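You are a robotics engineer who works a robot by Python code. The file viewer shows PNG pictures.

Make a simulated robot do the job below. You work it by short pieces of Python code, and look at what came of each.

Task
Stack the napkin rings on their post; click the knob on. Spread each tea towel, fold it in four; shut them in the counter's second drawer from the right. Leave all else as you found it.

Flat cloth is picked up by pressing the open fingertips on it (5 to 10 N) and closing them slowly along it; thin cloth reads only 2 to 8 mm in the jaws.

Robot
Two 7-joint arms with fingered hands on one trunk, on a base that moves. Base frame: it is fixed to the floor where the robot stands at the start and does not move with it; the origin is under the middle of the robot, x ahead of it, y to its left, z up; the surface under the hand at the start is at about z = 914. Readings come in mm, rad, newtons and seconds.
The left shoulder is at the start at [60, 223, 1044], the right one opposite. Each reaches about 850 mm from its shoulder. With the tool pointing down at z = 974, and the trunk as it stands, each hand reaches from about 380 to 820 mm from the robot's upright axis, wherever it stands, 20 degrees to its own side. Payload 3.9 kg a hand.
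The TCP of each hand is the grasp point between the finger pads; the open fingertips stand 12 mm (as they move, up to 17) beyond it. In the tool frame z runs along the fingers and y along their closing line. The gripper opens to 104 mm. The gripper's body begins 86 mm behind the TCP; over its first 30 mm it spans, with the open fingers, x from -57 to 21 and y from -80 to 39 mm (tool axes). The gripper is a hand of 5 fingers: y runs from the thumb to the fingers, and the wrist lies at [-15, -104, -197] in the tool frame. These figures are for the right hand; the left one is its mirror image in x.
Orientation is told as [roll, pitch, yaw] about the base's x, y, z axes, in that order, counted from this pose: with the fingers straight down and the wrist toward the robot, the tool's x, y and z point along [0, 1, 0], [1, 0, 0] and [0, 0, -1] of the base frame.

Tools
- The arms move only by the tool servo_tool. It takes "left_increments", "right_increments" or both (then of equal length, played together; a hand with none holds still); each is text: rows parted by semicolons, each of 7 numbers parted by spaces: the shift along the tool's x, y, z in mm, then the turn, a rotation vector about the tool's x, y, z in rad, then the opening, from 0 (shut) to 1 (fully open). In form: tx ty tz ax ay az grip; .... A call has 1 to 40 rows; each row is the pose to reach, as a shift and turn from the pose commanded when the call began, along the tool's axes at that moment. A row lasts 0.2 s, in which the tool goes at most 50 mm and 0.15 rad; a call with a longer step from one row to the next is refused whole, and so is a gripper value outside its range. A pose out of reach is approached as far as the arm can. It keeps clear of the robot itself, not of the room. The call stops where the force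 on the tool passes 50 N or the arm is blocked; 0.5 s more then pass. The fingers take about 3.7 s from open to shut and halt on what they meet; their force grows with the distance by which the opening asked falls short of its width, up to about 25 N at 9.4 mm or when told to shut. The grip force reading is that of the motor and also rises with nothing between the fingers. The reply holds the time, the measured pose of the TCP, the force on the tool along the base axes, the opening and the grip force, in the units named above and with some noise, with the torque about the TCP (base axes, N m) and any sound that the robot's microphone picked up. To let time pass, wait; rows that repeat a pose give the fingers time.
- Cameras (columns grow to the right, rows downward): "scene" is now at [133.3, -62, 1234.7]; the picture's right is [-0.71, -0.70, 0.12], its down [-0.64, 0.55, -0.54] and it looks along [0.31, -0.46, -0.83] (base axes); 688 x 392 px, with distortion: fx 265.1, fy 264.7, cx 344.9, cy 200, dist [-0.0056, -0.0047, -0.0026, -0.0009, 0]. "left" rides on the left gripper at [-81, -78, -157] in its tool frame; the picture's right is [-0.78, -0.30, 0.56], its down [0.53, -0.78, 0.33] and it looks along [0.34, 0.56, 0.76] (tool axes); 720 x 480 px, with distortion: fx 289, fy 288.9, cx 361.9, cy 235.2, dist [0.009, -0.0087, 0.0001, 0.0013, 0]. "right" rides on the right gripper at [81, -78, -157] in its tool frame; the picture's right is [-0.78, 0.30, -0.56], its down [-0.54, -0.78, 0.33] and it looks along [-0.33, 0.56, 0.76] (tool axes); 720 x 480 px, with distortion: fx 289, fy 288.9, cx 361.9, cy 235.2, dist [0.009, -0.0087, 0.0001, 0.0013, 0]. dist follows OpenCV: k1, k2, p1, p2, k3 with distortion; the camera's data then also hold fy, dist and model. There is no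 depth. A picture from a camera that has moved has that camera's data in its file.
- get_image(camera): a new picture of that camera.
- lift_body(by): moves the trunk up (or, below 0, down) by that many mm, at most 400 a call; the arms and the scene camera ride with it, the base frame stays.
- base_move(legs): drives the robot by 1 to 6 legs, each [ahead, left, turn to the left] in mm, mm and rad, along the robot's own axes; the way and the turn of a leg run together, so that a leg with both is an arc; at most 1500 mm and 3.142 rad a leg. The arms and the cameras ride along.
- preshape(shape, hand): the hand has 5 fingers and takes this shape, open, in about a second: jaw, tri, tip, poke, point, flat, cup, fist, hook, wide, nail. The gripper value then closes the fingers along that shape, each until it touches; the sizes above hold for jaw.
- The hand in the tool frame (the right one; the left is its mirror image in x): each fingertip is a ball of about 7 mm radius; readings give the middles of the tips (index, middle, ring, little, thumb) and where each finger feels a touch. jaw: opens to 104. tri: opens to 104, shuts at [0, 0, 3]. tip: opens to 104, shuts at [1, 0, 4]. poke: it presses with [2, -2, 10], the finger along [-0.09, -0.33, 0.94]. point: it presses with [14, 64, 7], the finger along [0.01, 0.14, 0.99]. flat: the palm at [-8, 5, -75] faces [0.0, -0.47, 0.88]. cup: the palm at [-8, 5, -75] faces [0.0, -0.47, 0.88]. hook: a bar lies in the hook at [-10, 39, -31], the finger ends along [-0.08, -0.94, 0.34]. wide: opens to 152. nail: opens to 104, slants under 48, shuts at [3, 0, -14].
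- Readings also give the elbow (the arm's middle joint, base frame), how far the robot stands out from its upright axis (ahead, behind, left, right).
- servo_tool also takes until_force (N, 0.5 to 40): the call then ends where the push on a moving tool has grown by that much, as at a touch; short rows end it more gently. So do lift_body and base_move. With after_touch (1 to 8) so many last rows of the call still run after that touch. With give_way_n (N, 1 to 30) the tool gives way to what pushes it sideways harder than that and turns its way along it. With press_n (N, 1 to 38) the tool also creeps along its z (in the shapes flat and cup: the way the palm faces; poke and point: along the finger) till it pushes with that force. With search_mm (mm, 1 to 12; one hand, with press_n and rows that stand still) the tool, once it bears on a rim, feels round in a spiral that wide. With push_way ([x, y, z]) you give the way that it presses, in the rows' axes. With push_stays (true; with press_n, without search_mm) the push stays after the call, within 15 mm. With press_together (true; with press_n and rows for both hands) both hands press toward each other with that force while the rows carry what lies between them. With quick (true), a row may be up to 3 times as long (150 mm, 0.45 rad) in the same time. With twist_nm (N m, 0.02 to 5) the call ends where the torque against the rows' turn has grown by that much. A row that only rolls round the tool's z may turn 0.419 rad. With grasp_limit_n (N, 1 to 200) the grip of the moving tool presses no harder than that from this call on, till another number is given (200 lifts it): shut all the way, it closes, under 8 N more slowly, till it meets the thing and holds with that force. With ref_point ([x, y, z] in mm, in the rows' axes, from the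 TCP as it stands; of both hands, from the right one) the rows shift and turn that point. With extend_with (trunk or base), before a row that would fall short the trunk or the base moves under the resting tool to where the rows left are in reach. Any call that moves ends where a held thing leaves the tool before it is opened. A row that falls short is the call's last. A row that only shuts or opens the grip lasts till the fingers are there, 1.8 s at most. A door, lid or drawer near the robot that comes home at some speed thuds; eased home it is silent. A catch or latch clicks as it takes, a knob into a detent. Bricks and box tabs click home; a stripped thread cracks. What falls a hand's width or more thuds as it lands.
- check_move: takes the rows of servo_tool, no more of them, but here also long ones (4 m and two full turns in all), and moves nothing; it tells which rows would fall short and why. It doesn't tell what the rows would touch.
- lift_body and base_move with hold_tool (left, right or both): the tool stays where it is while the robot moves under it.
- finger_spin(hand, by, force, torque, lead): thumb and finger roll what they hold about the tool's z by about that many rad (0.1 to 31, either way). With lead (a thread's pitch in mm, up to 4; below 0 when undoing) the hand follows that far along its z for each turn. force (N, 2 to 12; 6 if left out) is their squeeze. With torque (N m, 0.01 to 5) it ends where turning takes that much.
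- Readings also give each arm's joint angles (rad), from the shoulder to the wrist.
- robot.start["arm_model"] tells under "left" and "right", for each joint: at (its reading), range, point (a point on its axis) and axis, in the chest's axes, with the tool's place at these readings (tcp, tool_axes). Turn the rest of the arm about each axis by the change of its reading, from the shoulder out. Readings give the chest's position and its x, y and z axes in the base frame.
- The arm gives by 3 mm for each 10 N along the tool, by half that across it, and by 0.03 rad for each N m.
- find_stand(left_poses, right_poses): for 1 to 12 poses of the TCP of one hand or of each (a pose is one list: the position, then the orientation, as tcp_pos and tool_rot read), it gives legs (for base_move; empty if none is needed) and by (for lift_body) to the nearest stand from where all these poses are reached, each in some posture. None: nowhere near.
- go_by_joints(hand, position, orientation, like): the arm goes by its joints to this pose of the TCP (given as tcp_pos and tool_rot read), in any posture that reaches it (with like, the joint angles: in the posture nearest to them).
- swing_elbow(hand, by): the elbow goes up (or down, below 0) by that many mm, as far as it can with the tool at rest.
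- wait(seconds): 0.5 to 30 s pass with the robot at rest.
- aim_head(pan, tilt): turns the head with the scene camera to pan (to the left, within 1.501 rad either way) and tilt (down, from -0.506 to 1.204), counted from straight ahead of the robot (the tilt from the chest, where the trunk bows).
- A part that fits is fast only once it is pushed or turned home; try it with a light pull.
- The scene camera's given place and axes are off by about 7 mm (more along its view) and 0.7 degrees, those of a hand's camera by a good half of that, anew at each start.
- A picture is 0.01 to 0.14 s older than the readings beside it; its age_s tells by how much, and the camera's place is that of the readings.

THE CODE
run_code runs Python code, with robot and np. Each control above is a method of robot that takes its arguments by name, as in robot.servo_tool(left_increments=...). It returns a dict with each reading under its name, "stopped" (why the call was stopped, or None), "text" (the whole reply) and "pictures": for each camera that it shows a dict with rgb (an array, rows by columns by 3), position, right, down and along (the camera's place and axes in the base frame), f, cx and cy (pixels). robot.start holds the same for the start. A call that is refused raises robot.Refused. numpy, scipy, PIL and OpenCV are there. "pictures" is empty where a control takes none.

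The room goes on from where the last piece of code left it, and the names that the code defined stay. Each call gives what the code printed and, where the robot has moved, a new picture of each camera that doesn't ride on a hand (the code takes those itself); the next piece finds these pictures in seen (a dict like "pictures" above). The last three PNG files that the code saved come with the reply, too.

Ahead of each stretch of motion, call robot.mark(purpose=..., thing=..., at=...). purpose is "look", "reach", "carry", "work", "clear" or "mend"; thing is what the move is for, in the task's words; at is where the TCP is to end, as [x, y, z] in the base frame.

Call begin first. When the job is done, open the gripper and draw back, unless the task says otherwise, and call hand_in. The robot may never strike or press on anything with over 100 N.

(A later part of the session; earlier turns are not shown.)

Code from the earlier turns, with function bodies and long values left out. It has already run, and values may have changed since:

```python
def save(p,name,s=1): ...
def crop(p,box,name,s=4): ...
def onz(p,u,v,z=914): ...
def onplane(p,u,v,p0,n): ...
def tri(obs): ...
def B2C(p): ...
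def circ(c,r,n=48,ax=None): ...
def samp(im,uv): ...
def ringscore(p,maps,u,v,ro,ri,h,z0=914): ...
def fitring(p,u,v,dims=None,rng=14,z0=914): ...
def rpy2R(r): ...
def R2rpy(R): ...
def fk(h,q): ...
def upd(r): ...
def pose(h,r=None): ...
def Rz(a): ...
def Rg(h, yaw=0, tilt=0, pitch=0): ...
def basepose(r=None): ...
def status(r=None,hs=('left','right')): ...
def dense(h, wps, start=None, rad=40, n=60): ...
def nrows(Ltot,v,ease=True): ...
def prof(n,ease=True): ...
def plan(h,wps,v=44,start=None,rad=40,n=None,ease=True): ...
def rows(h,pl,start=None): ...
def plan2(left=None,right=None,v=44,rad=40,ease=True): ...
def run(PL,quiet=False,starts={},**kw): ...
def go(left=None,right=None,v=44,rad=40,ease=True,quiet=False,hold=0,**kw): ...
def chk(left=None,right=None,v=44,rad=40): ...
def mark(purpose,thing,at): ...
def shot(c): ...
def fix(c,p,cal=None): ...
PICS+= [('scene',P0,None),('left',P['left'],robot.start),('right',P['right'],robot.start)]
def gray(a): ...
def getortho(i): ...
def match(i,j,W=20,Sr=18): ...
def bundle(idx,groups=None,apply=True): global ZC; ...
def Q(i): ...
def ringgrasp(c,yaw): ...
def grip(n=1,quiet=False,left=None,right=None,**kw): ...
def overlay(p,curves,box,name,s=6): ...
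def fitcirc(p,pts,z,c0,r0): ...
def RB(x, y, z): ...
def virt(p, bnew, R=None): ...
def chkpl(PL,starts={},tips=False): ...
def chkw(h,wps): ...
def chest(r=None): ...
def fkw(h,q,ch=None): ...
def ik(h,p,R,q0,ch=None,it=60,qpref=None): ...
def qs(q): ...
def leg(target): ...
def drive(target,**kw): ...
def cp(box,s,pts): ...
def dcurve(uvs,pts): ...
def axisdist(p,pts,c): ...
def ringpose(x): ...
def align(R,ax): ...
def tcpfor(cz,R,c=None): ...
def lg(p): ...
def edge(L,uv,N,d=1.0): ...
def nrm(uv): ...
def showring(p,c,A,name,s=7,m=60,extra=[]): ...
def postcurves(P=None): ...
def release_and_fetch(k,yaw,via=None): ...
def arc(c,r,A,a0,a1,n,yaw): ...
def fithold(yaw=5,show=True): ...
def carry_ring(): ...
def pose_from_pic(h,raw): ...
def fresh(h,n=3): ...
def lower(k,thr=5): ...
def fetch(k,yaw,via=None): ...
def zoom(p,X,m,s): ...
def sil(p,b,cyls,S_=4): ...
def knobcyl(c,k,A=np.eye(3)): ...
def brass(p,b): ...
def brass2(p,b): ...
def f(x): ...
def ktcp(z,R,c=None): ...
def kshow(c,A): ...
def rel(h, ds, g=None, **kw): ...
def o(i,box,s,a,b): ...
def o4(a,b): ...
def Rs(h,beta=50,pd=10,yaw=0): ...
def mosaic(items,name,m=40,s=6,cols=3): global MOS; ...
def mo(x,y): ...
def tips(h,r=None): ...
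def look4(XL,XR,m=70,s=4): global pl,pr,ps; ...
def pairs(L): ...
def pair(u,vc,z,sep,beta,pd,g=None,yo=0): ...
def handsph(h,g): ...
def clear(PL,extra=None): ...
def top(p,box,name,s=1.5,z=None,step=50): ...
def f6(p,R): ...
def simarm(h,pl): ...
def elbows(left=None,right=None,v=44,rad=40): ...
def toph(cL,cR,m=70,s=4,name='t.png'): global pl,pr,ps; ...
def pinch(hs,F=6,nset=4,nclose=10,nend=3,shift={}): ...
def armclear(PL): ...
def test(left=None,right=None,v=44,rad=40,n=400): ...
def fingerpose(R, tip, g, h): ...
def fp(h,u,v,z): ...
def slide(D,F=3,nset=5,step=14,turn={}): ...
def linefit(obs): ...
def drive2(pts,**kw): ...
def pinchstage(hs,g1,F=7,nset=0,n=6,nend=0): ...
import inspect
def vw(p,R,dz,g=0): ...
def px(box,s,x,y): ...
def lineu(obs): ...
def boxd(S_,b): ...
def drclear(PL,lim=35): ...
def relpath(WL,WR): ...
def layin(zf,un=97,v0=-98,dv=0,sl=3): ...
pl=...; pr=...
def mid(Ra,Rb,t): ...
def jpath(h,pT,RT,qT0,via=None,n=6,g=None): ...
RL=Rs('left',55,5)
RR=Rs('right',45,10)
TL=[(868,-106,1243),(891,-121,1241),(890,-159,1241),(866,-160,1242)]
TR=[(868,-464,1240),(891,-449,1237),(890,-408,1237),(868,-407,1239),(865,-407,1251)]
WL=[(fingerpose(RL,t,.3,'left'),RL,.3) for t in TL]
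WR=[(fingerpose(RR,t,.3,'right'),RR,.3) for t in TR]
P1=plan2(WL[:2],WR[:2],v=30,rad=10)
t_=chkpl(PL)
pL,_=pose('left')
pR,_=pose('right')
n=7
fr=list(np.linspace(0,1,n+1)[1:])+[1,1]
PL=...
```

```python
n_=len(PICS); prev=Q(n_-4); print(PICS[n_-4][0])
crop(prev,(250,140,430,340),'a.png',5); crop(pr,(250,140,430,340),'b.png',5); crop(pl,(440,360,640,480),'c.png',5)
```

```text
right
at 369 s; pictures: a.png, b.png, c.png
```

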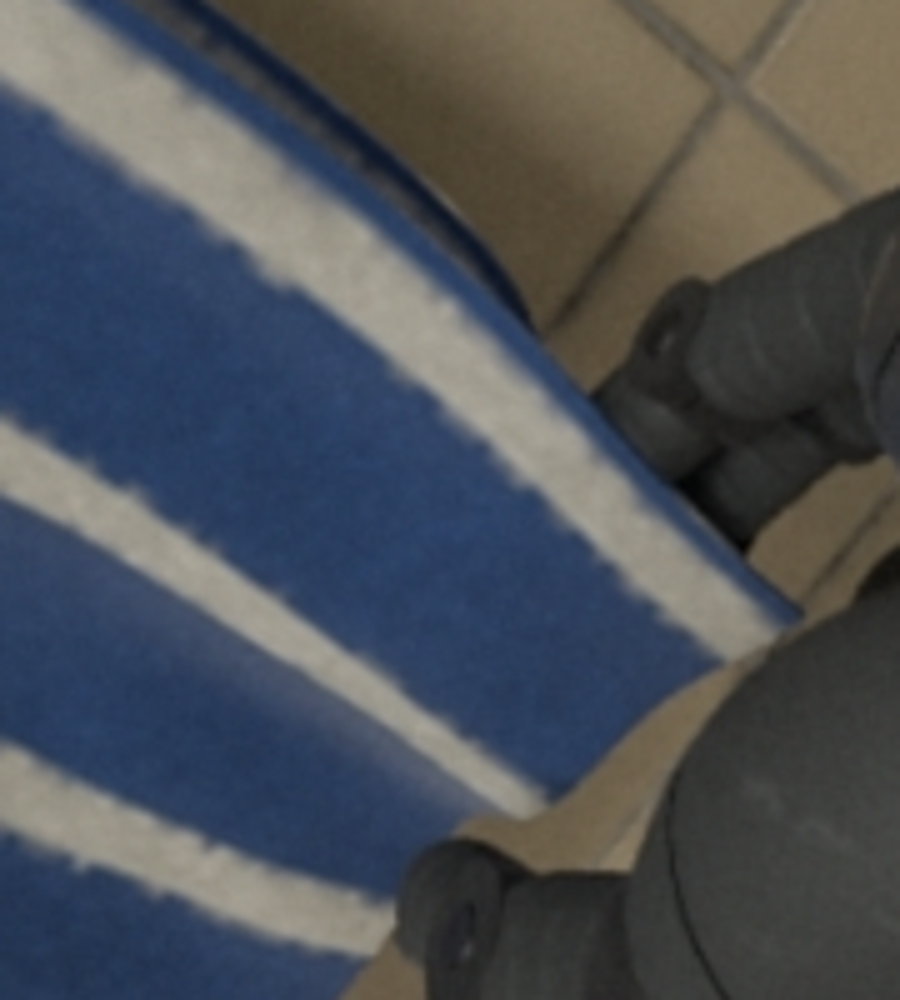

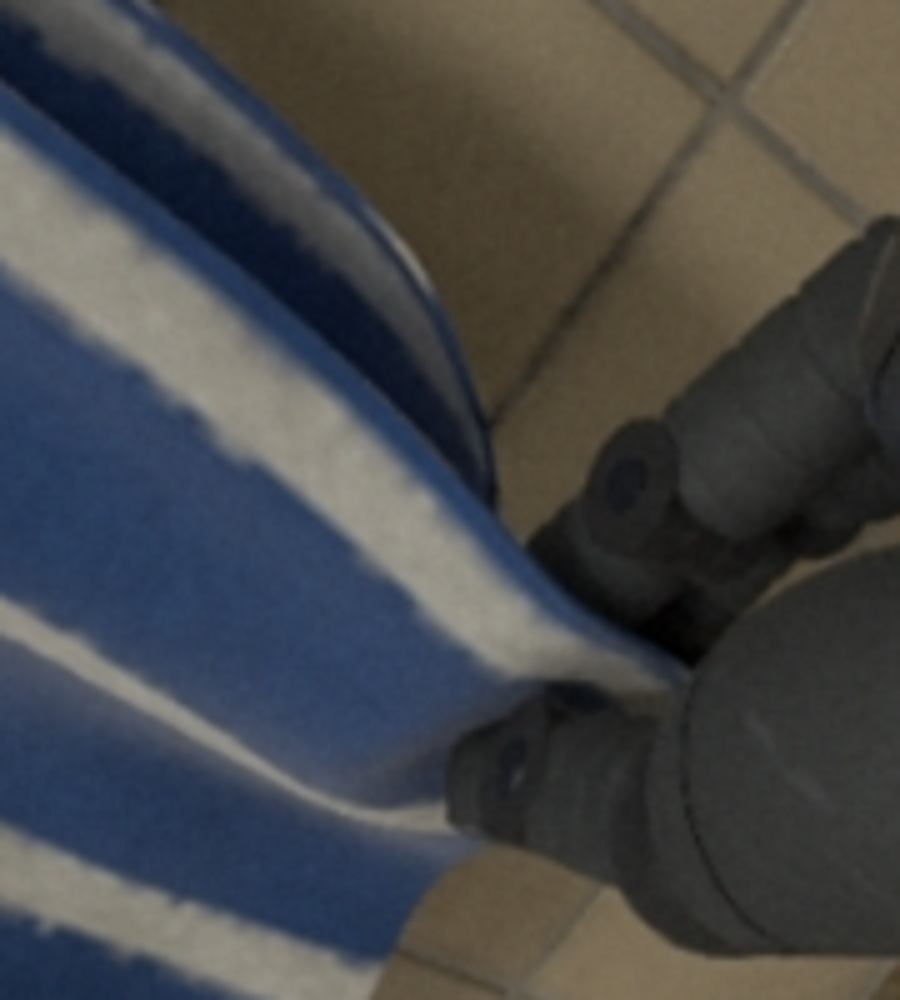

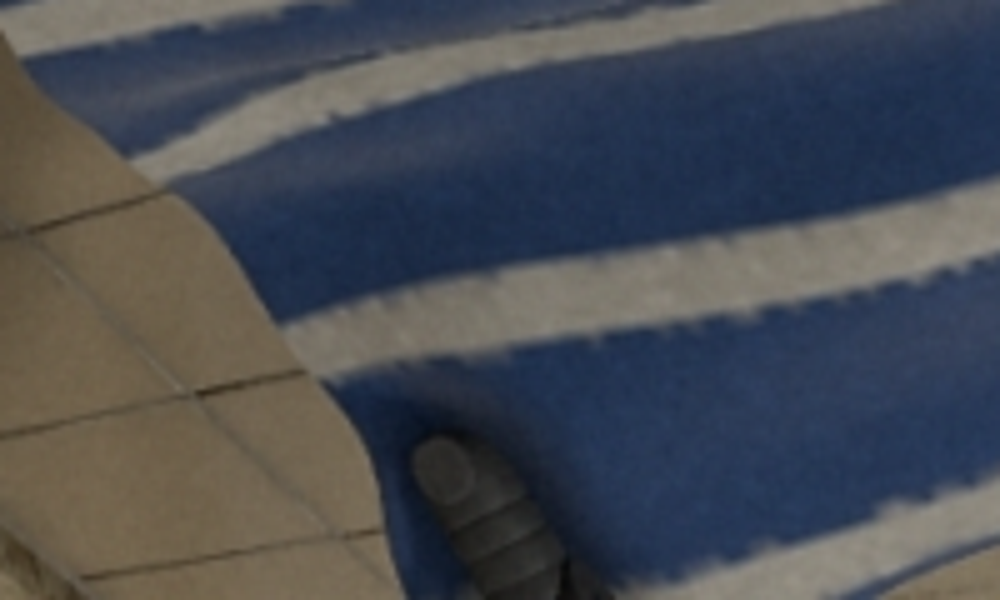

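```python
for h in('left','right'): fresh(h)
vc=-281
WL,WR=pairs([(770,vc,1275,242,50,10)])
mark('carry','blue tea towel',WR[-1][0])
r=go(WL,WR,v=30)
look4(pose('left')[0],pose('right')[0],m=80,s=3); save(pl,'b.png'); save(pr,'c.png')
```

```text
t 372.7 stopped: None base [  46.8 -258.3] 0.13059106767179424 chest [  30.3 -259.2 1195.5]
  left [ 770.1 -161.1 1275.3] rpy [-83.7   7.9  40.4] F [-0.2 -0.3 -0.3] w 0.0 gf 25.0 elbow [ 368.5   55.4 1104. ] q 1.25 0.31 -0.58 1.41 0.42 -0.99 2.00
  right [ 770.4 -400.9 1275.1] rpy [ 83.4   7.3 -40.6] F [-0.5 -1.6 -0.6] w 0.0 gf 24.4 elbow [ 364.4 -558.2 1079. ] q 1.16 0.26 -0.32 1.42 0.41 -1.04 1.75
   > left joints allow a turn about the tool's z of: [2.269, -1.571]
   > right joints allow a turn about the tool's z of: [1.571, -2.094]
at 373 s; pictures: scene, m.png, b.png, c.png
```

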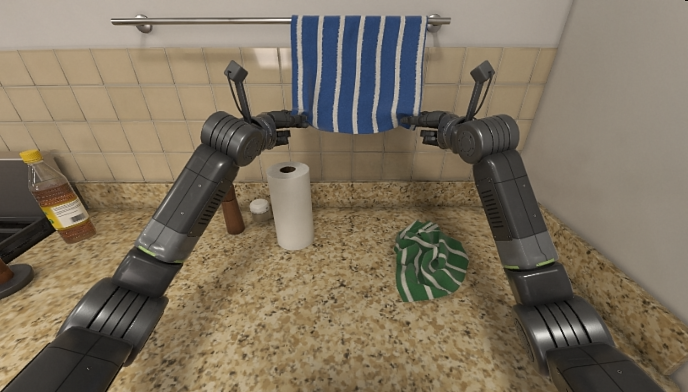

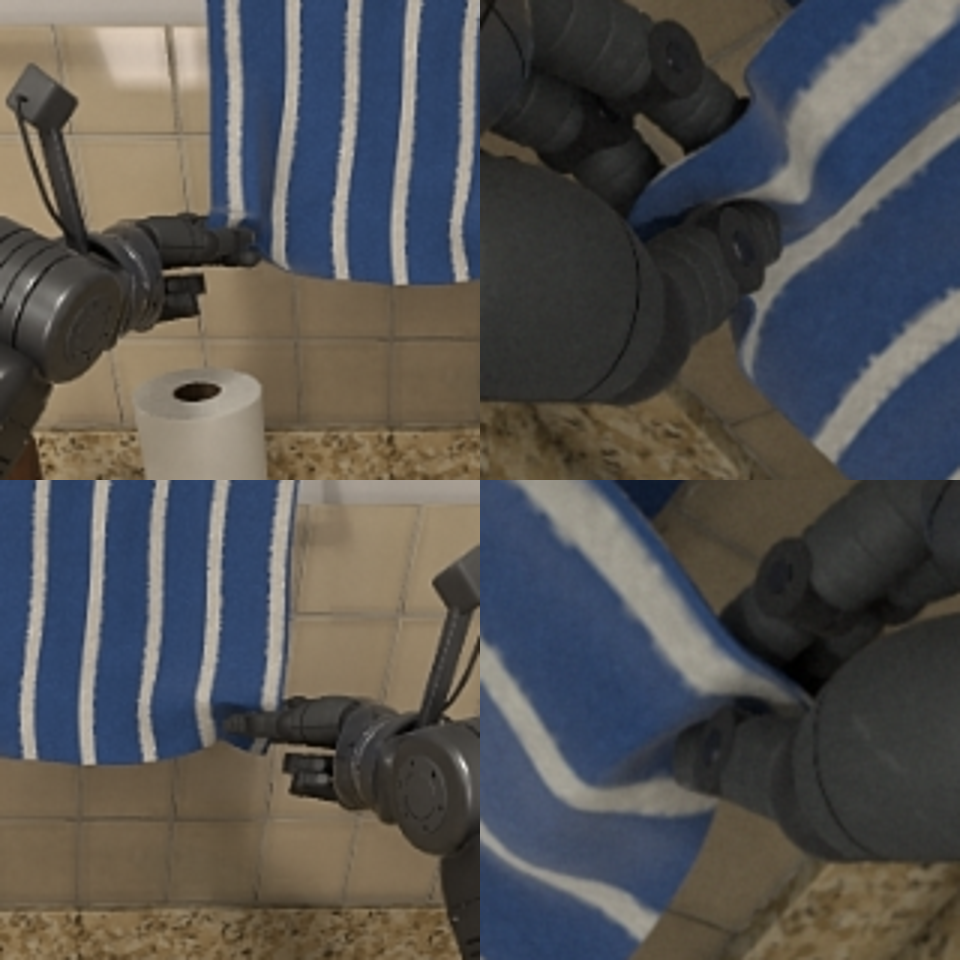

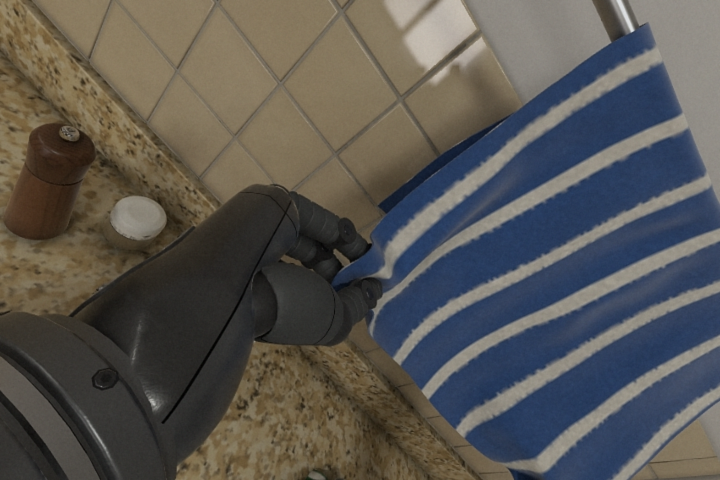

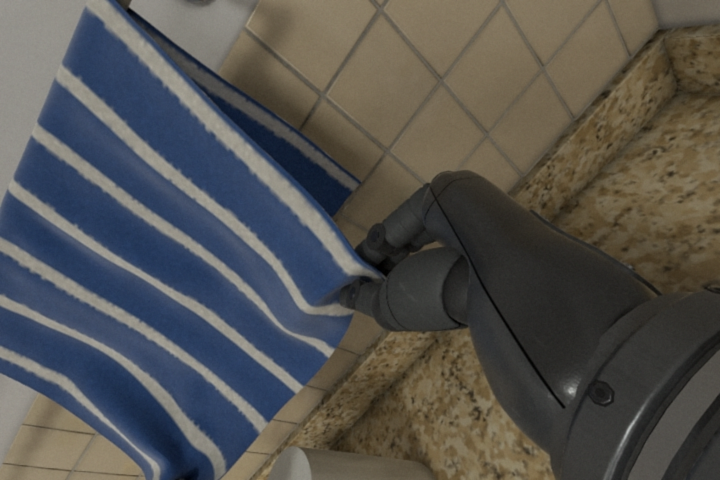

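```python
for h in('left','right'): fresh(h,2)
WL,WR=pairs([(640,vc,1400,252,50,10),(490,vc+10,1565,256,50,5)])
ok=test(WL,WR,v=32)
if ok:
    mark('carry','blue tea towel',WR[-1][0])
    r=go(WL,WR,v=32)
    ps=shot('scene'); pl=shot('left'); pr=shot('right'); save(pl,'b.png'); save(pr,'c.png')
```

```text
15 rows: every row is in reach {} {}
t 376.5 stopped: None base [  46.7 -258.3] 0.13059106767179424 chest [  28.3 -259.  1195.5]
  left [ 490.4 -145.1 1566.4] rpy [-86.6   3.9  40.3] F [ 0.1 -0.2 -0.4] w 0.0 gf 25.3 elbow [ 355.7   70.4 1309. ] q 1.91 0.35 -0.44 1.76 0.72 -1.84 2.15
  right [ 490. -399. 1566.] rpy [ 86.9   4.1 -39.8] F [-0.4 -1.2 -1. ] w 0.0 gf 24.8 elbow [ 360.9 -588.5 1297. ] q 1.87 0.35 -0.33 1.76 0.69 -1.87 2.06
   > left joints allow a turn about the tool's z of: [1.745, -1.047]
   > right joints allow a turn about the tool's z of: [1.047, -1.571]
at 377 s; pictures: scene, b.png, c.png
```

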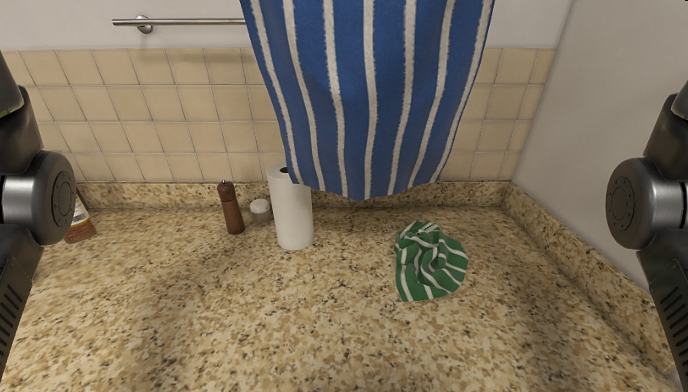

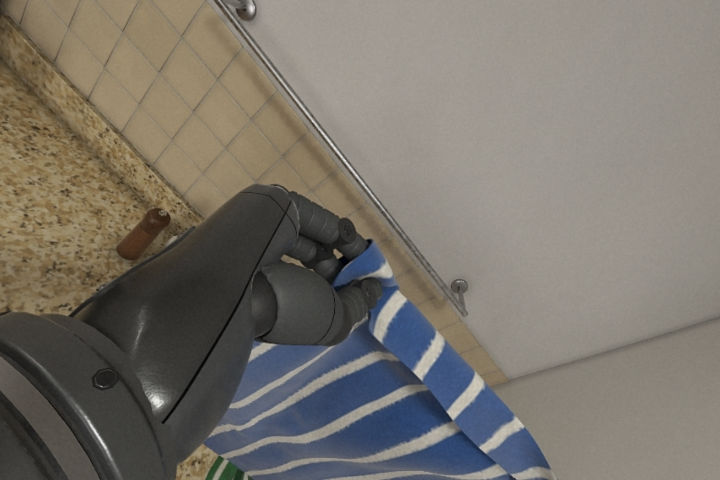

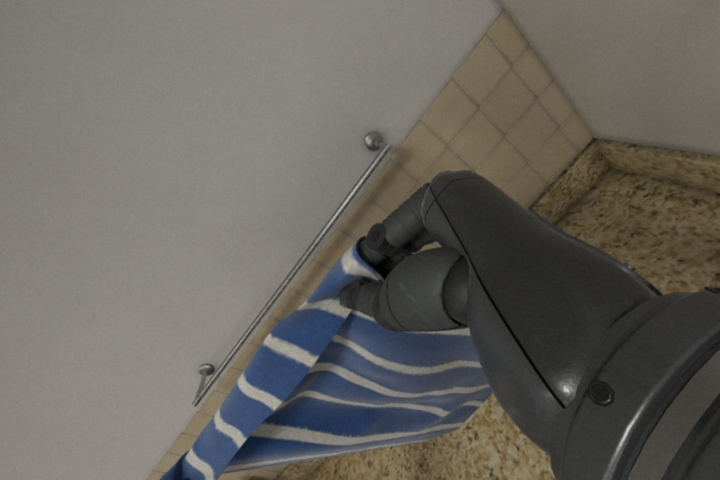

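```python
G0=ps
mark('carry','blue tea towel',(505,152,1566))
r=drive((60,300,0))
for h in('left','right'): fresh(h,2)
WL,WR=pairs([(760,318,1455,260,50,0),(858,322,1385,260,50,0)])
if test(WL,WR,v=36):
    mark('carry','blue tea towel',WR[-1][0])
    r=go(WL,WR,v=36)
    ps=shot('scene'); pl=shot('left'); pr=shot('right'); save(ps,'a.png',2); save(pl,'b.png'); save(pr,'c.png')
```

```text
t 381.1 stopped: None base [ 50.4 298. ] 1.4483939964726857 chest [  34.2  300.9 1195.5]
  left [ 492.9  427.9 1566.1] rpy [-86.6   3.9  41.9] F [-0.3  0.1 -0.6] w 0.0 gf 24.6 elbow [ 352.3  639.1 1308. ] q 1.91 0.35 -0.44 1.76 0.72 -1.84 2.15
  right [ 499.6  174.2 1566.1] rpy [ 87.    4.1 -38.2] F [-0.4 -1.2 -0.9] w 0.0 gf 25.1 elbow [ 376.2  -19.5 1296. ] q 1.87 0.35 -0.33 1.76 0.69 -1.87 2.06
13 rows: every row is in reach {} {}
t 385.1 stopped: None base [ 50.4 298. ] 1.4483939964726857 chest [  36.7  300.6 1195.8]
  left [ 859.2  451.4 1386.4] rpy [-90.   -0.1  40.1] F [-0.2 -1.3 -0.7] w 0.0 gf 24.7 elbow [ 389.5  573.9 1220. ] q 1.62 0.15 -0.53 0.67 0.69 -0.58 1.53
  right [ 858.1  193.4 1385.7] rpy [ 90.1  -0.1 -40. ] F [-0.3 -0.2 -0.8] w 0.0 gf 24.9 elbow [ 405.6   46.6 1200. ] q 1.55 0.15 -0.47 0.81 0.49 -0.66 1.67
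   > left joints allow a turn about the tool's z of: [0.349, -0.349]
   > right joints allow a turn about the tool's z of: [0.698, -1.047]
at 386 s; pictures: scene, a.png, b.png, c.png
```

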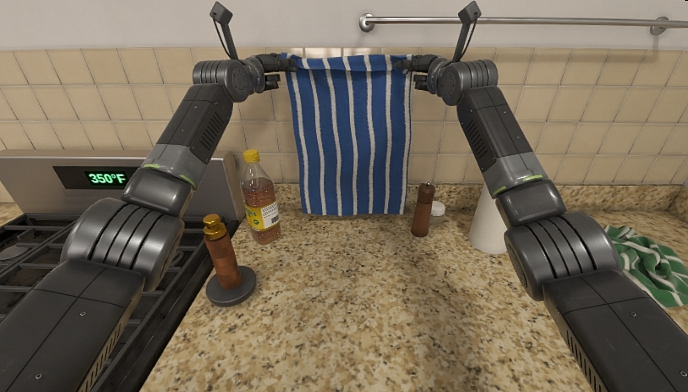

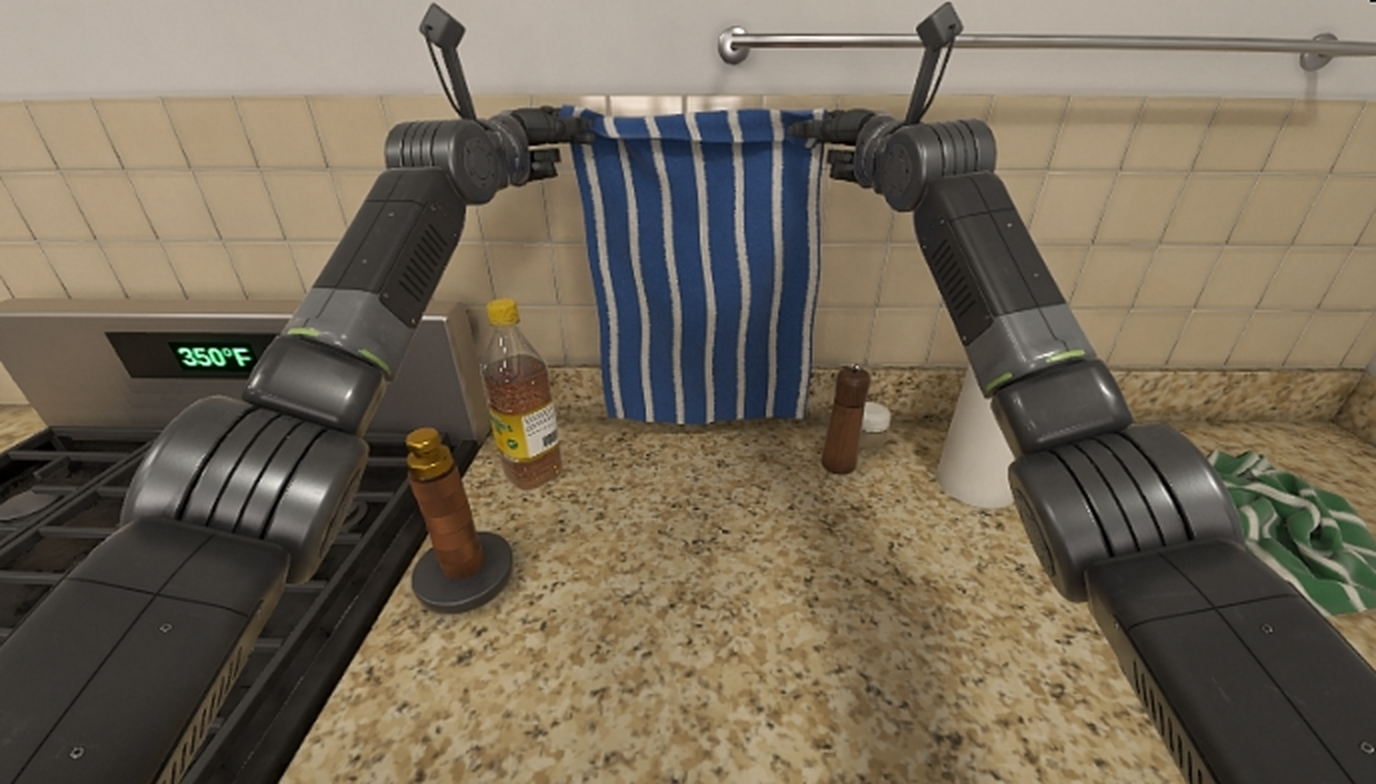

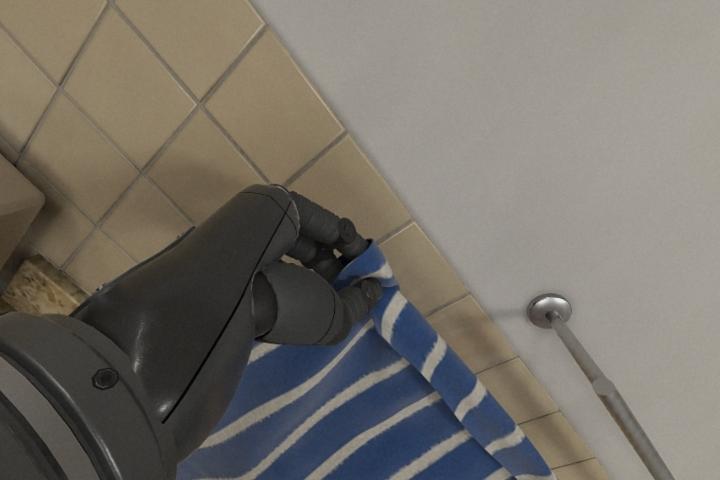

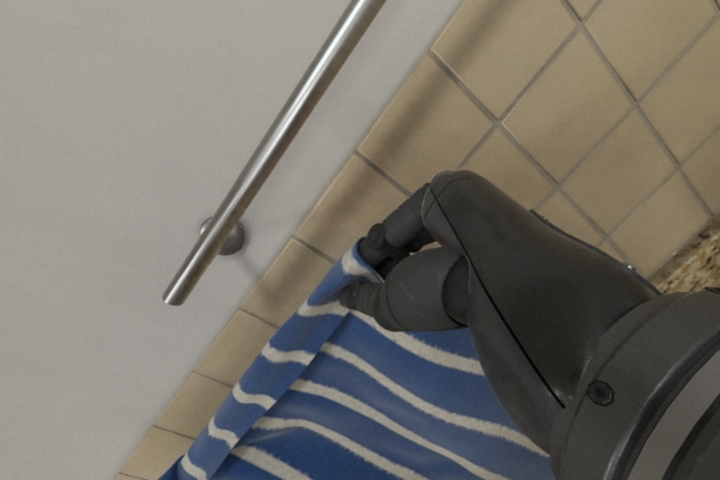

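```python
for x,y in[(608,415),(700,424),(804,418)]: print(onplane(ps,x/2,y/2,np.array([868.,0,0]),np.array([1.,0,0])).round(0))
for h in('left','right'): fresh(h,2)
WL,WR=pairs([(850,320,1332,260,50,3),(620,310,1115,262,45,40),(440,305,962,264,45,72,None,8),(395,305,936,264,45,80,None,10)])
test(WL,WR,v=26); elbows(WL,WR,v=26)
for i in range(64,76):
    r_=PICS[i][2]; print(i,PICS[i][0],round(r_['time']),[(pose(h,r_)[0].round(0),r_[h+'_gripper_width']) for h in('left','right')])
```

```text
[868. 456. 974.]
[868. 308. 959.]
[868. 143. 973.]
27 rows: every row is in reach {'l:bottle': 26, 'l:post': 26, 'l:counter': 6, 'r:counter': 6} {'larm:counter': -13, 'rarm:counter': 36}
  left lowest elbow [217.4 709.9 966. ] end [214.8 712.3 966.3] 0.55 0.62 -0.52 2.31 1.00 -2.01 2.39 min v 580.0
  right lowest elbow [237.9 -86.6 960.6] end [ 221.8 -107.   966. ] 0.49 0.65 -0.46 2.36 1.00 -2.01 2.42 min v -107.0
64 scene 189 [(array([ 858.,  452., 1380.]), 0.0), (array([ 858.,  192., 1381.]), 0.0)]
65 scene 199 [(array([394., 435., 937.]), 0.0), (array([395., 172., 936.]), 0.0)]
66 left 199 [(array([394., 435., 937.]), 0.0), (array([395., 172., 936.]), 0.0)]
67 right 199 [(array([394., 435., 937.]), 0.0), (array([395., 172., 936.]), 0.0)]
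68 scene 205 [(array([401., 481., 995.]), 40.2), (array([401., 128., 995.]), 39.6)]
69 scene 214 [(array([831., 431., 930.]), 37.0), (array([831., 174., 929.]), 37.4)]
70 left 214 [(array([831., 431., 930.]), 37.0), (array([831., 174., 929.]), 37.4)]
71 right 214 [(array([831., 431., 930.]), 37.0), (array([831., 174., 929.]), 37.4)]
72 scene 218 [(array([831., 429., 925.]), 2.6), (array([830., 175., 926.]), 1.2)]
73 left 218 [(array([831., 429., 925.]), 2.6), (array([830., 175., 926.]), 1.2)]
74 right 218 [(array([831., 429., 925.]), 2.6), (array([830., 175., 926.]), 1.2)]
75 scene 219 [(array([830., 430., 926.]), 2.6), (array([830., 173., 927.]), 0.0)]
at 389 s; pictures: scene
```

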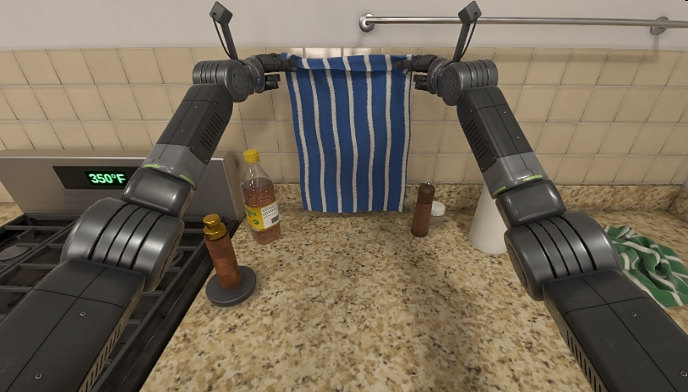

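```python
r_=PICS[65][2]; print(B2C(r_['left_elbow']),B2C(r_['right_elbow']),qs(r_['left_joint angles']),B2C([*r_['robot x, y, heading'][:2],0]))
save(Q(65),'a.png',2); save(Q(68),'b.png',2)
PL=plan2(WL,WR,v=26); o_=simarm('left',PL['left'])
for x,pp in list(zip(o_,PL['left']))[-10:]: print(x[:3].round(0),(pp[0]+pp[1]@[15,-104,-197]).round(0))
```

```text
[ 232.2  758.8 1026. ] [ 247.9 -159.9 1024. ] 0.74 0.87 -0.72 2.35 1.19 -1.78 2.54 [ 57.6 294.1   0. ]
[ 287.  690. 1012.] [ 416.  511. 1219.]
[ 279.  693. 1006.] [ 407.  512. 1211.]
[271. 696. 999.] [ 399.  512. 1203.]
[262. 699. 993.] [ 391.  513. 1193.]
[253. 702. 986.] [ 384.  513. 1183.]
[242. 704. 980.] [ 377.  513. 1172.]
[233. 707. 974.] [ 370.  513. 1162.]
[224. 708. 969.] [ 363.  512. 1153.]
[217. 710. 966.] [ 358.  511. 1146.]
[215. 712. 966.] [ 355.  511. 1143.]
at 389 s; pictures: a.png, b.png
```

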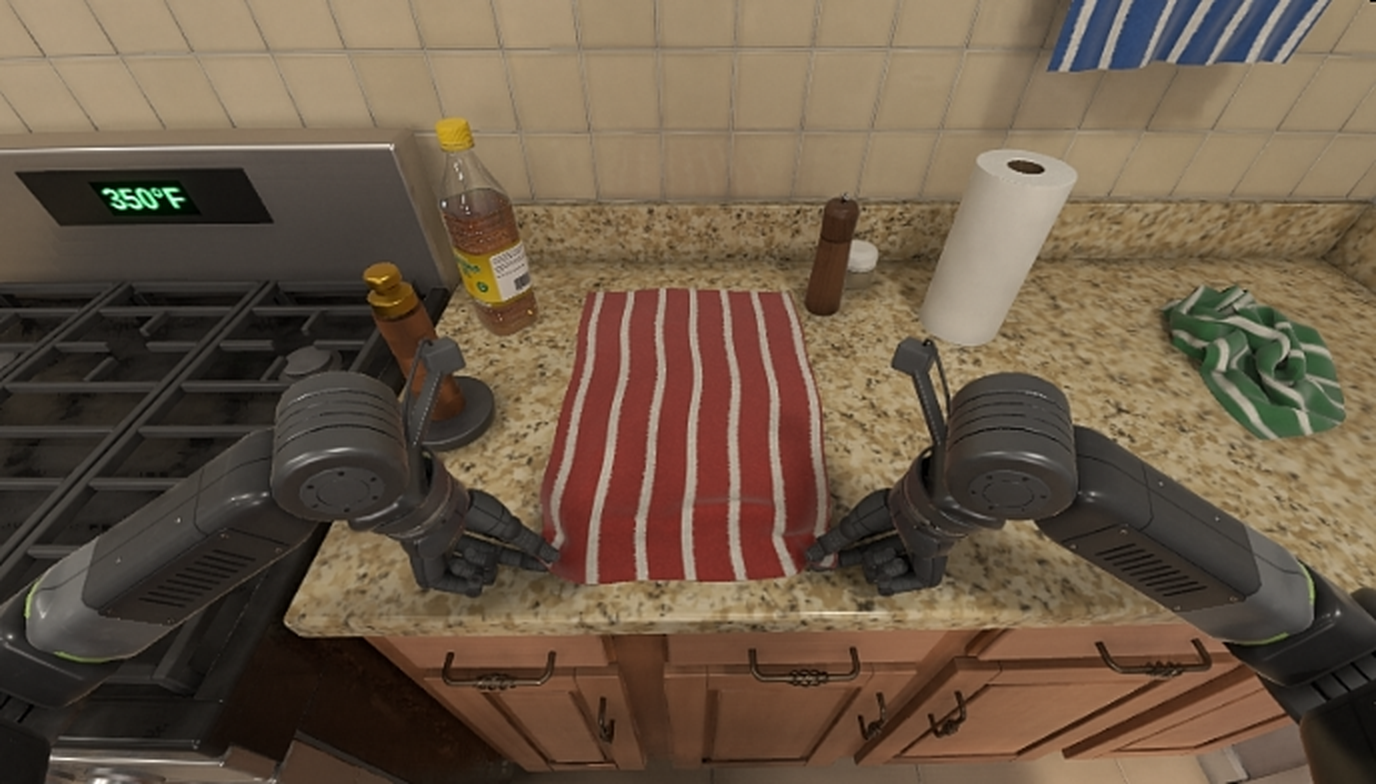

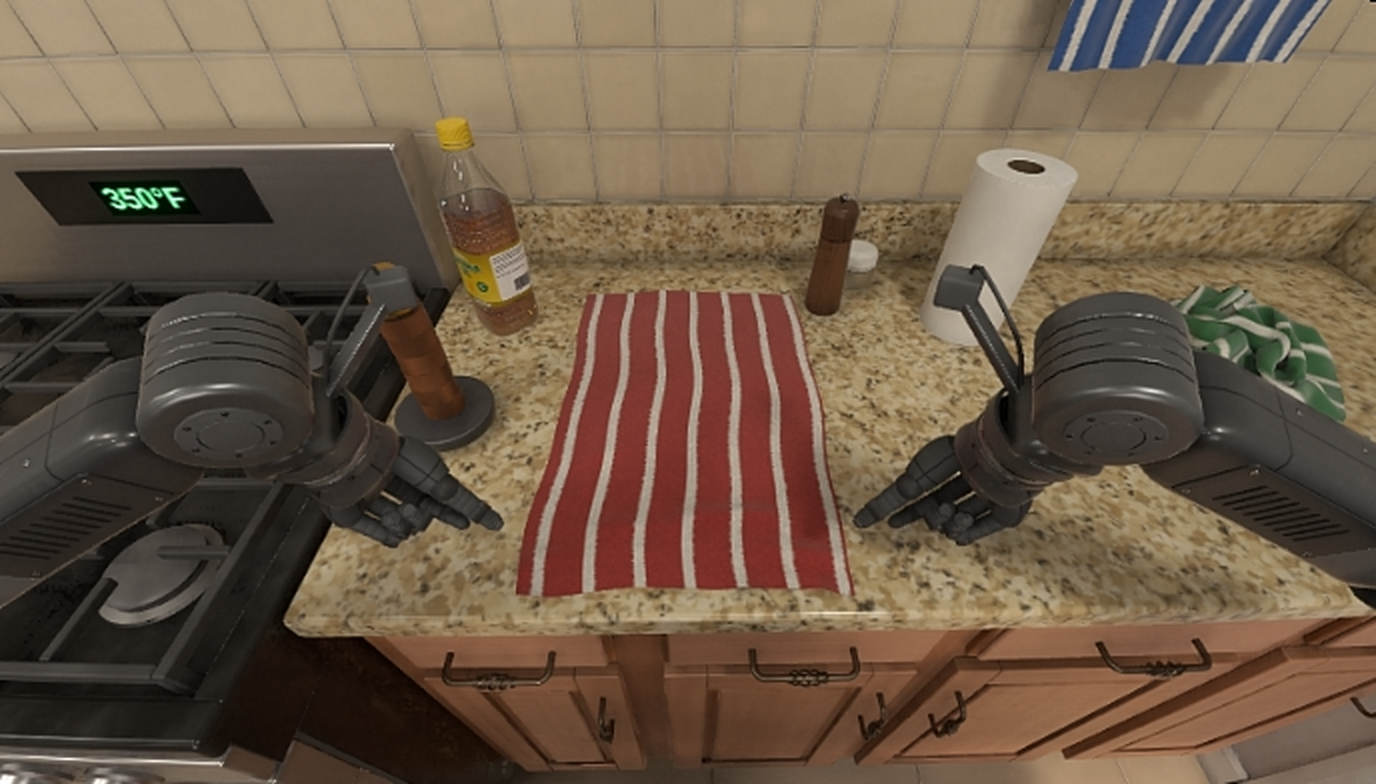

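```python
print(onz(Q(65),111,376,920),onz(Q(65),40,372,920))
WL,WR=pairs([(852,320,1335,260,50,3),(622,310,1117,262,45,40),(442,305,962,264,45,72,None,8),(392,305,936,266,45,80,None,10)])
mark('work','blue tea towel',WR[-1][0])
r=go(WL,WR,v=26)
r=upd(robot.aim_head(pan=0,tilt=0.85))
ps=shot('scene'); pl=shot('left'); pr=shot('right'); top(ps,(320,940,60,560),'a.png',s=1.5); save(pl,'b.png'); save(pr,'c.png')
```

```text
[233.9 652.3 920. ] [236.  768.4 920. ]
t 394.7 stopped: None base [ 50.4 298. ] 1.4483939964726857 chest [  33.5  300.5 1194.9]
  left [390.7 437.3 935.5] rpy [-14.5  44.1  69.9] F [ 0.  -5.6  0. ] w 0.0 gf 25.2 elbow [ 221.1  757.5 1023. ] q 0.72 0.81 -0.76 2.33 1.12 -1.79 2.52
  right [390.1 173.8 936.4] rpy [ 14.3  44.3 -69.7] F [-0.6  5.   0.1] w 0.0 gf 24.9 elbow [ 234.6 -150.3 1018. ] q 0.66 0.83 -0.69 2.37 1.12 -1.81 2.56
   > left joints allow a turn about the tool's z of: [1.745, -0.524]
   > right joints allow a turn about the tool's z of: [0.524, -1.745]
at 396 s; pictures: scene, a.png, b.png, c.png
```

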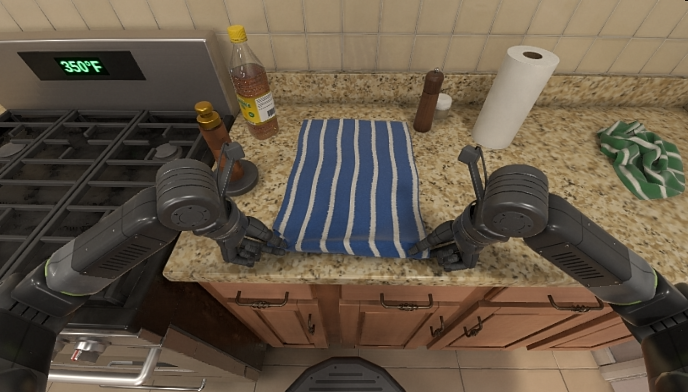

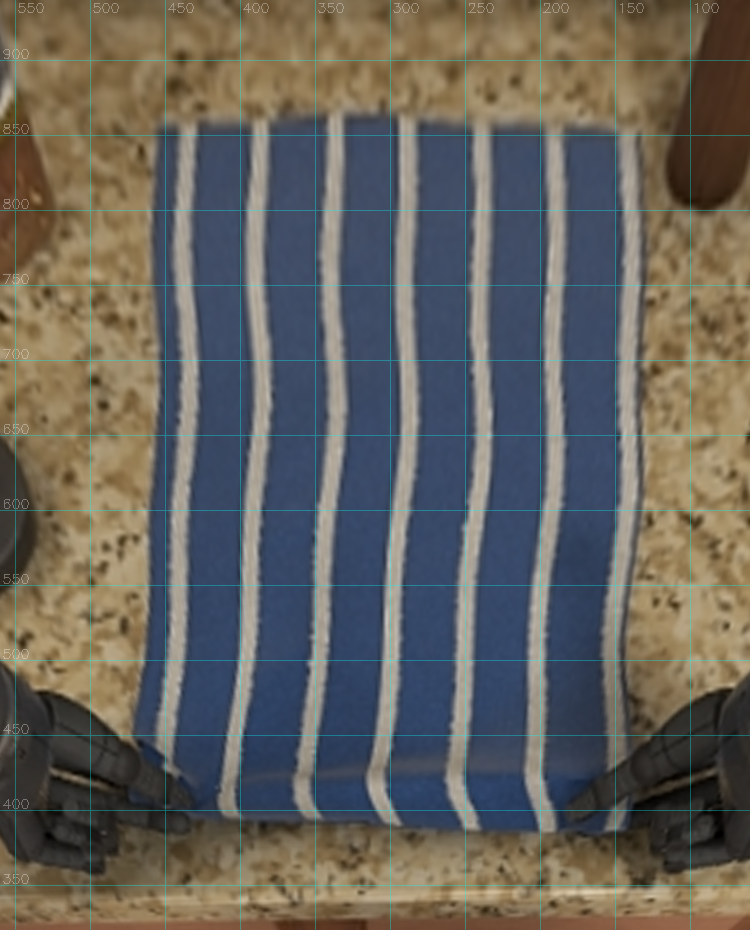

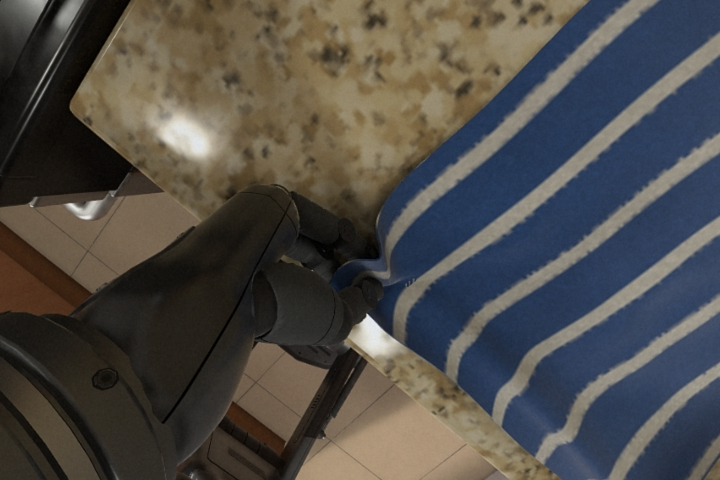

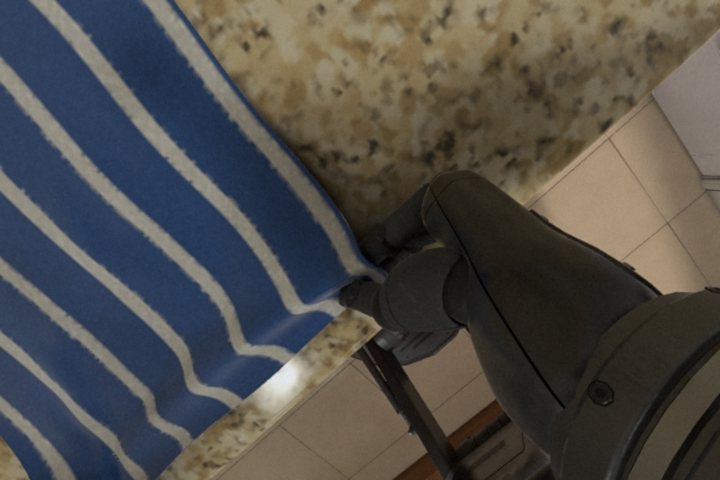

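```python
src=inspect.getsource(armclear).replace('np.where(st_,280,352)','np.where(st_,228,345)').replace('np.where(st_,950,ZC)','np.where(st_,935,ZC)').replace('S_[:,1]>660','S_[:,1]>645'); exec(src)
for h in('left','right'): fresh(h,2)
A_=[(388,305,936,264,45,80,0,10),(387,305,937,264,45,80,.08,10),(386,305,938,265,45,80,.15,10),(386,305,940,270,45,80,.22,10),(386,305,940,290,45,80,.22,10),(386,305,940,318,45,80,.22,10),(387,305,943,342,45,80,.24,10)]
WL0,WR0=pairs(A_)
RvL=Rg('left',0,0,1.2); RvR=Rg('right',0,0,1.2)
WL=[((400,481,985),WL0[-1][1],.35),((500,455,1005),mid(WL0[-1][1],RvL,.55),.6),((612,429,972),RvL,.8)]
WR=[((400,129,985),WR0[-1][1],.35),((500,145,1005),mid(WR0[-1][1],RvR,.55),.6),((612,166,972),RvR,.8)]
PL={'left':[(np.array(a_,float),b_,g) for a_,b_,g in WL0]+plan('left',WL,v=40,start=WL0[-1][:2],n=13),'right':[(np.array(a_,float),b_,g) for a_,b_,g in WR0]+plan('right',WR,v=40,start=WR0[-1][:2],n=13)}
for h in PL:   # keep the opening from dipping between the two parts
    PL[h]=[(a_,b_,max(g,.24) if i>=7 else g) for i,(a_,b_,g) in enumerate(PL[h])]
t_=chkpl(PL); print(t_[:300],clear(PL),armclear(PL)); print(simarm('left',PL['left'])[::2,:3].round(0).tolist()); print([round(x[2],2) for x in PL['left']])
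```

```text
every row is in reach {'l:counter': 2, 'r:counter': 2} {'larm:counter': 28}
[[223.0, 758.0, 1021.0], [222.0, 758.0, 1022.0], [214.0, 768.0, 1028.0], [195.0, 788.0, 1041.0], [229.0, 776.0, 1056.0], [264.0, 755.0, 1065.0], [290.0, 737.0, 1078.0], [309.0, 721.0, 1090.0], [323.0, 704.0, 1095.0], [334.0, 690.0, 1098.0]]
[0, 0.08, 0.15, 0.22, 0.22, 0.22, 0.24, 0.24, np.float64(0.38), np.float64(0.42), np.float64(0.46), np.float64(0.5), np.float64(0.55), np.float64(0.59), np.float64(0.63), np.float64(0.67), np.float64(0.71), np.float64(0.75), np.float64(0.79), np.float64(0.8)]
at 396 s; pictures: scene
```

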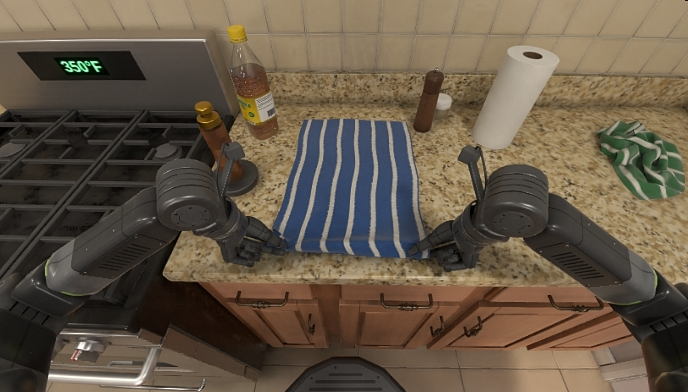

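```python
mark('clear','blue tea towel',WR[-1][0])
r=run(PL)
ps=shot('scene'); pl=shot('left'); pr=shot('right'); top(ps,(320,940,60,560),'a.png',s=1.5); top(pl,(320,940,60,560),'b.png',s=1.5); top(pr,(320,940,60,560),'c.png',s=1.5)
```

```text
t 400.4 stopped: None base [ 50.4 298. ] 1.4483939964726857 chest [  35.4  300.3 1195.8]
  left [614.4 428.7 971.3] rpy [ 0.2 -1.1 -0.2] F [0.1 0.1 0.1] w 84.2 gf 0.0 elbow [ 338.3  693.3 1124. ] q 1.32 0.57 -1.28 1.70 0.78 -1.40 1.05
  right [614.8 165.2 972.1] rpy [-0.4 -1.3  0.1] F [-0.1 -0.1  0.7] w 82.4 gf 0.1 elbow [ 342.9 -100.4 1115. ] q 1.27 0.66 -1.22 1.77 0.76 -1.43 1.05
   > left joints allow a turn about the tool's z of: [2.269, -2.269]
   > right joints allow a turn about the tool's z of: [2.443, -2.618]
at 400 s; pictures: scene, a.png, b.png, c.png
```

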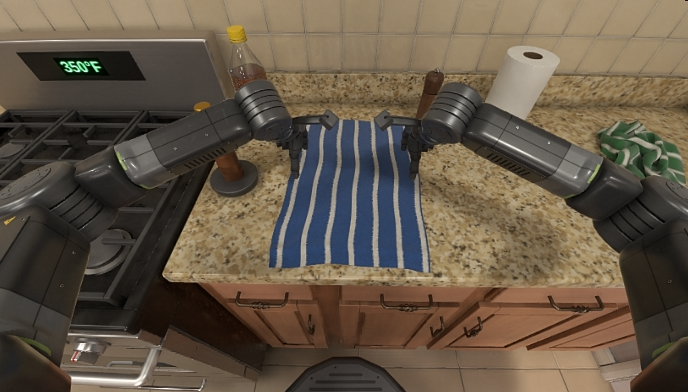

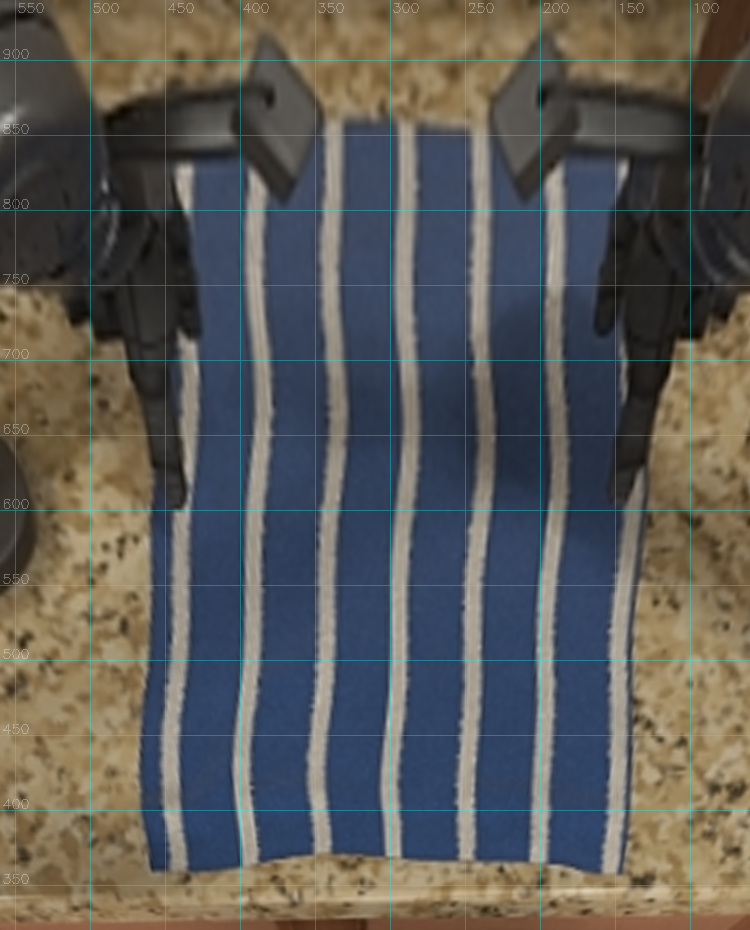

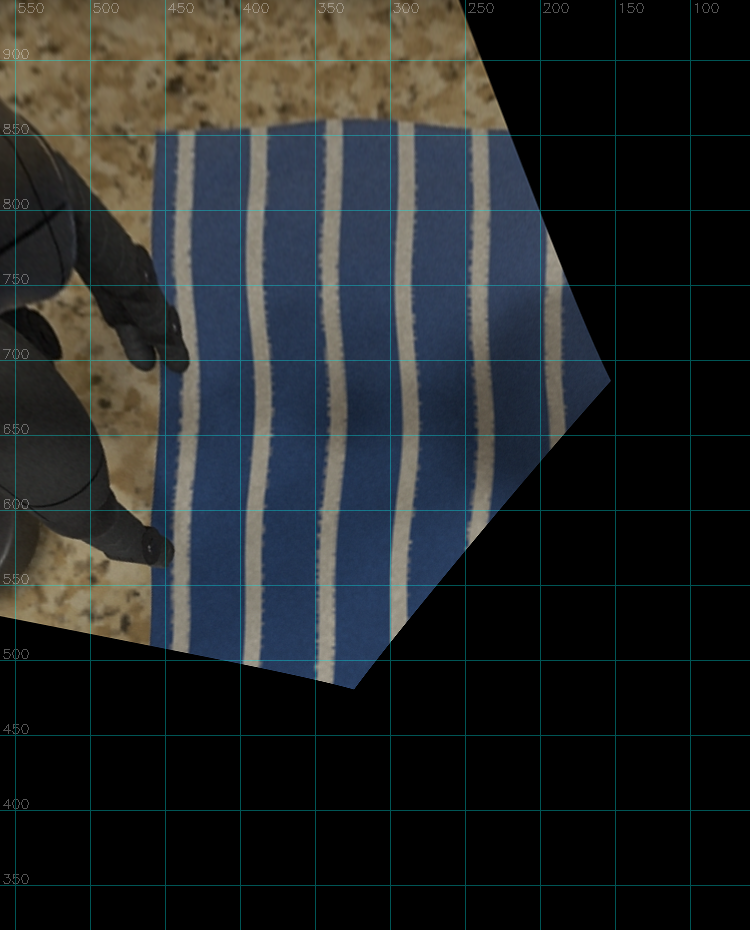

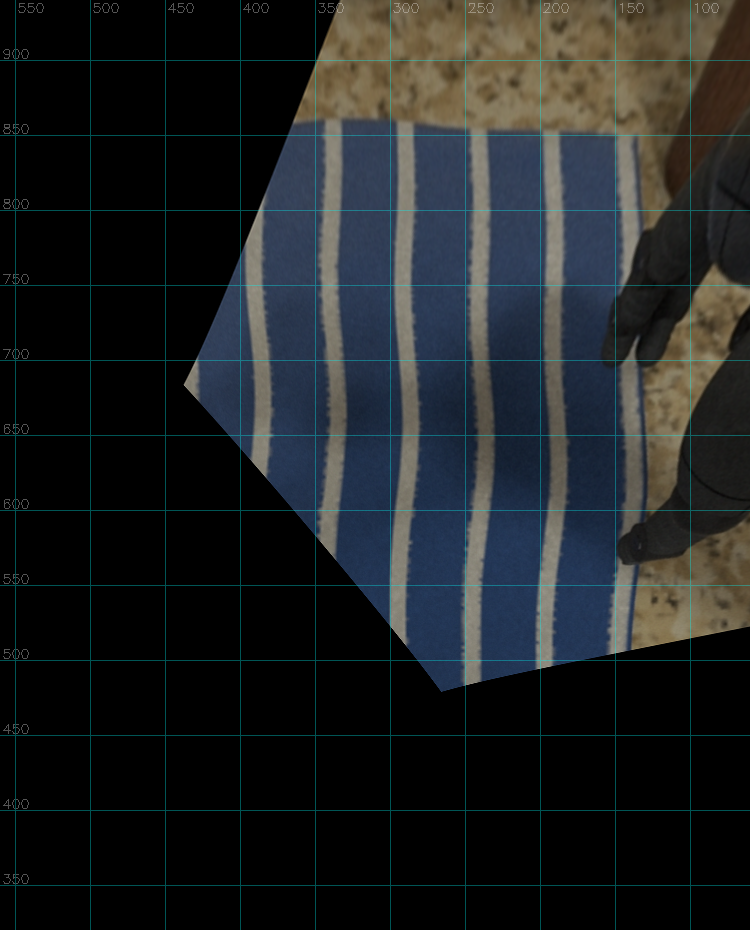

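```python
for h in('left','right'): fresh(h,2)
mark('reach','blue tea towel',(604,164,926))
r=go([((605,424,931),RvL,.8)],[((604,164,931),RvR,.8)],v=20,quiet=True)
r=pinch(('left','right'),F=7.5,nset=4,nclose=17,nend=3)
ps=shot('scene'); pl=shot('left'); pr=shot('right'); top(ps,(320,940,60,560),'a.png',s=1.5); save(pl,'b.png'); save(pr,'c.png')
```

```text
t 404.4 stopped: stopped in row 7 (right hand): the held thing left the tool; the commanded pose is now the measured one base [ 50.4 298. ] 1.4483939964726857 chest [  35.1  300.3 1195.7]
  left [606.6 423.5 926.4] rpy [ 0.  -0.8 -0.1] F [-0.1 -0.2  1.6] w 71.4 gf 0.0 elbow [ 332.5  691.6 1099. ] q 1.24 0.56 -1.31 1.71 0.70 -1.34 1.09
  right [603.5 164.6 926.2] rpy [ 0.4 -0.7  0.1] F [-0.1  0.1  1.7] w 70.2 gf 0.0 elbow [ 330.7 -105.  1092. ] q 1.18 0.68 -1.24 1.78 0.69 -1.36 1.09
   > left joints allow a turn about the tool's z of: [2.443, -2.269]
   > right joints allow a turn about the tool's z of: [2.443, -2.793]
   > stopped in row 7 (right hand): the held thing left the tool; the commanded pose is now the measured one
at 405 s; pictures: scene, a.png, b.png, c.png
```

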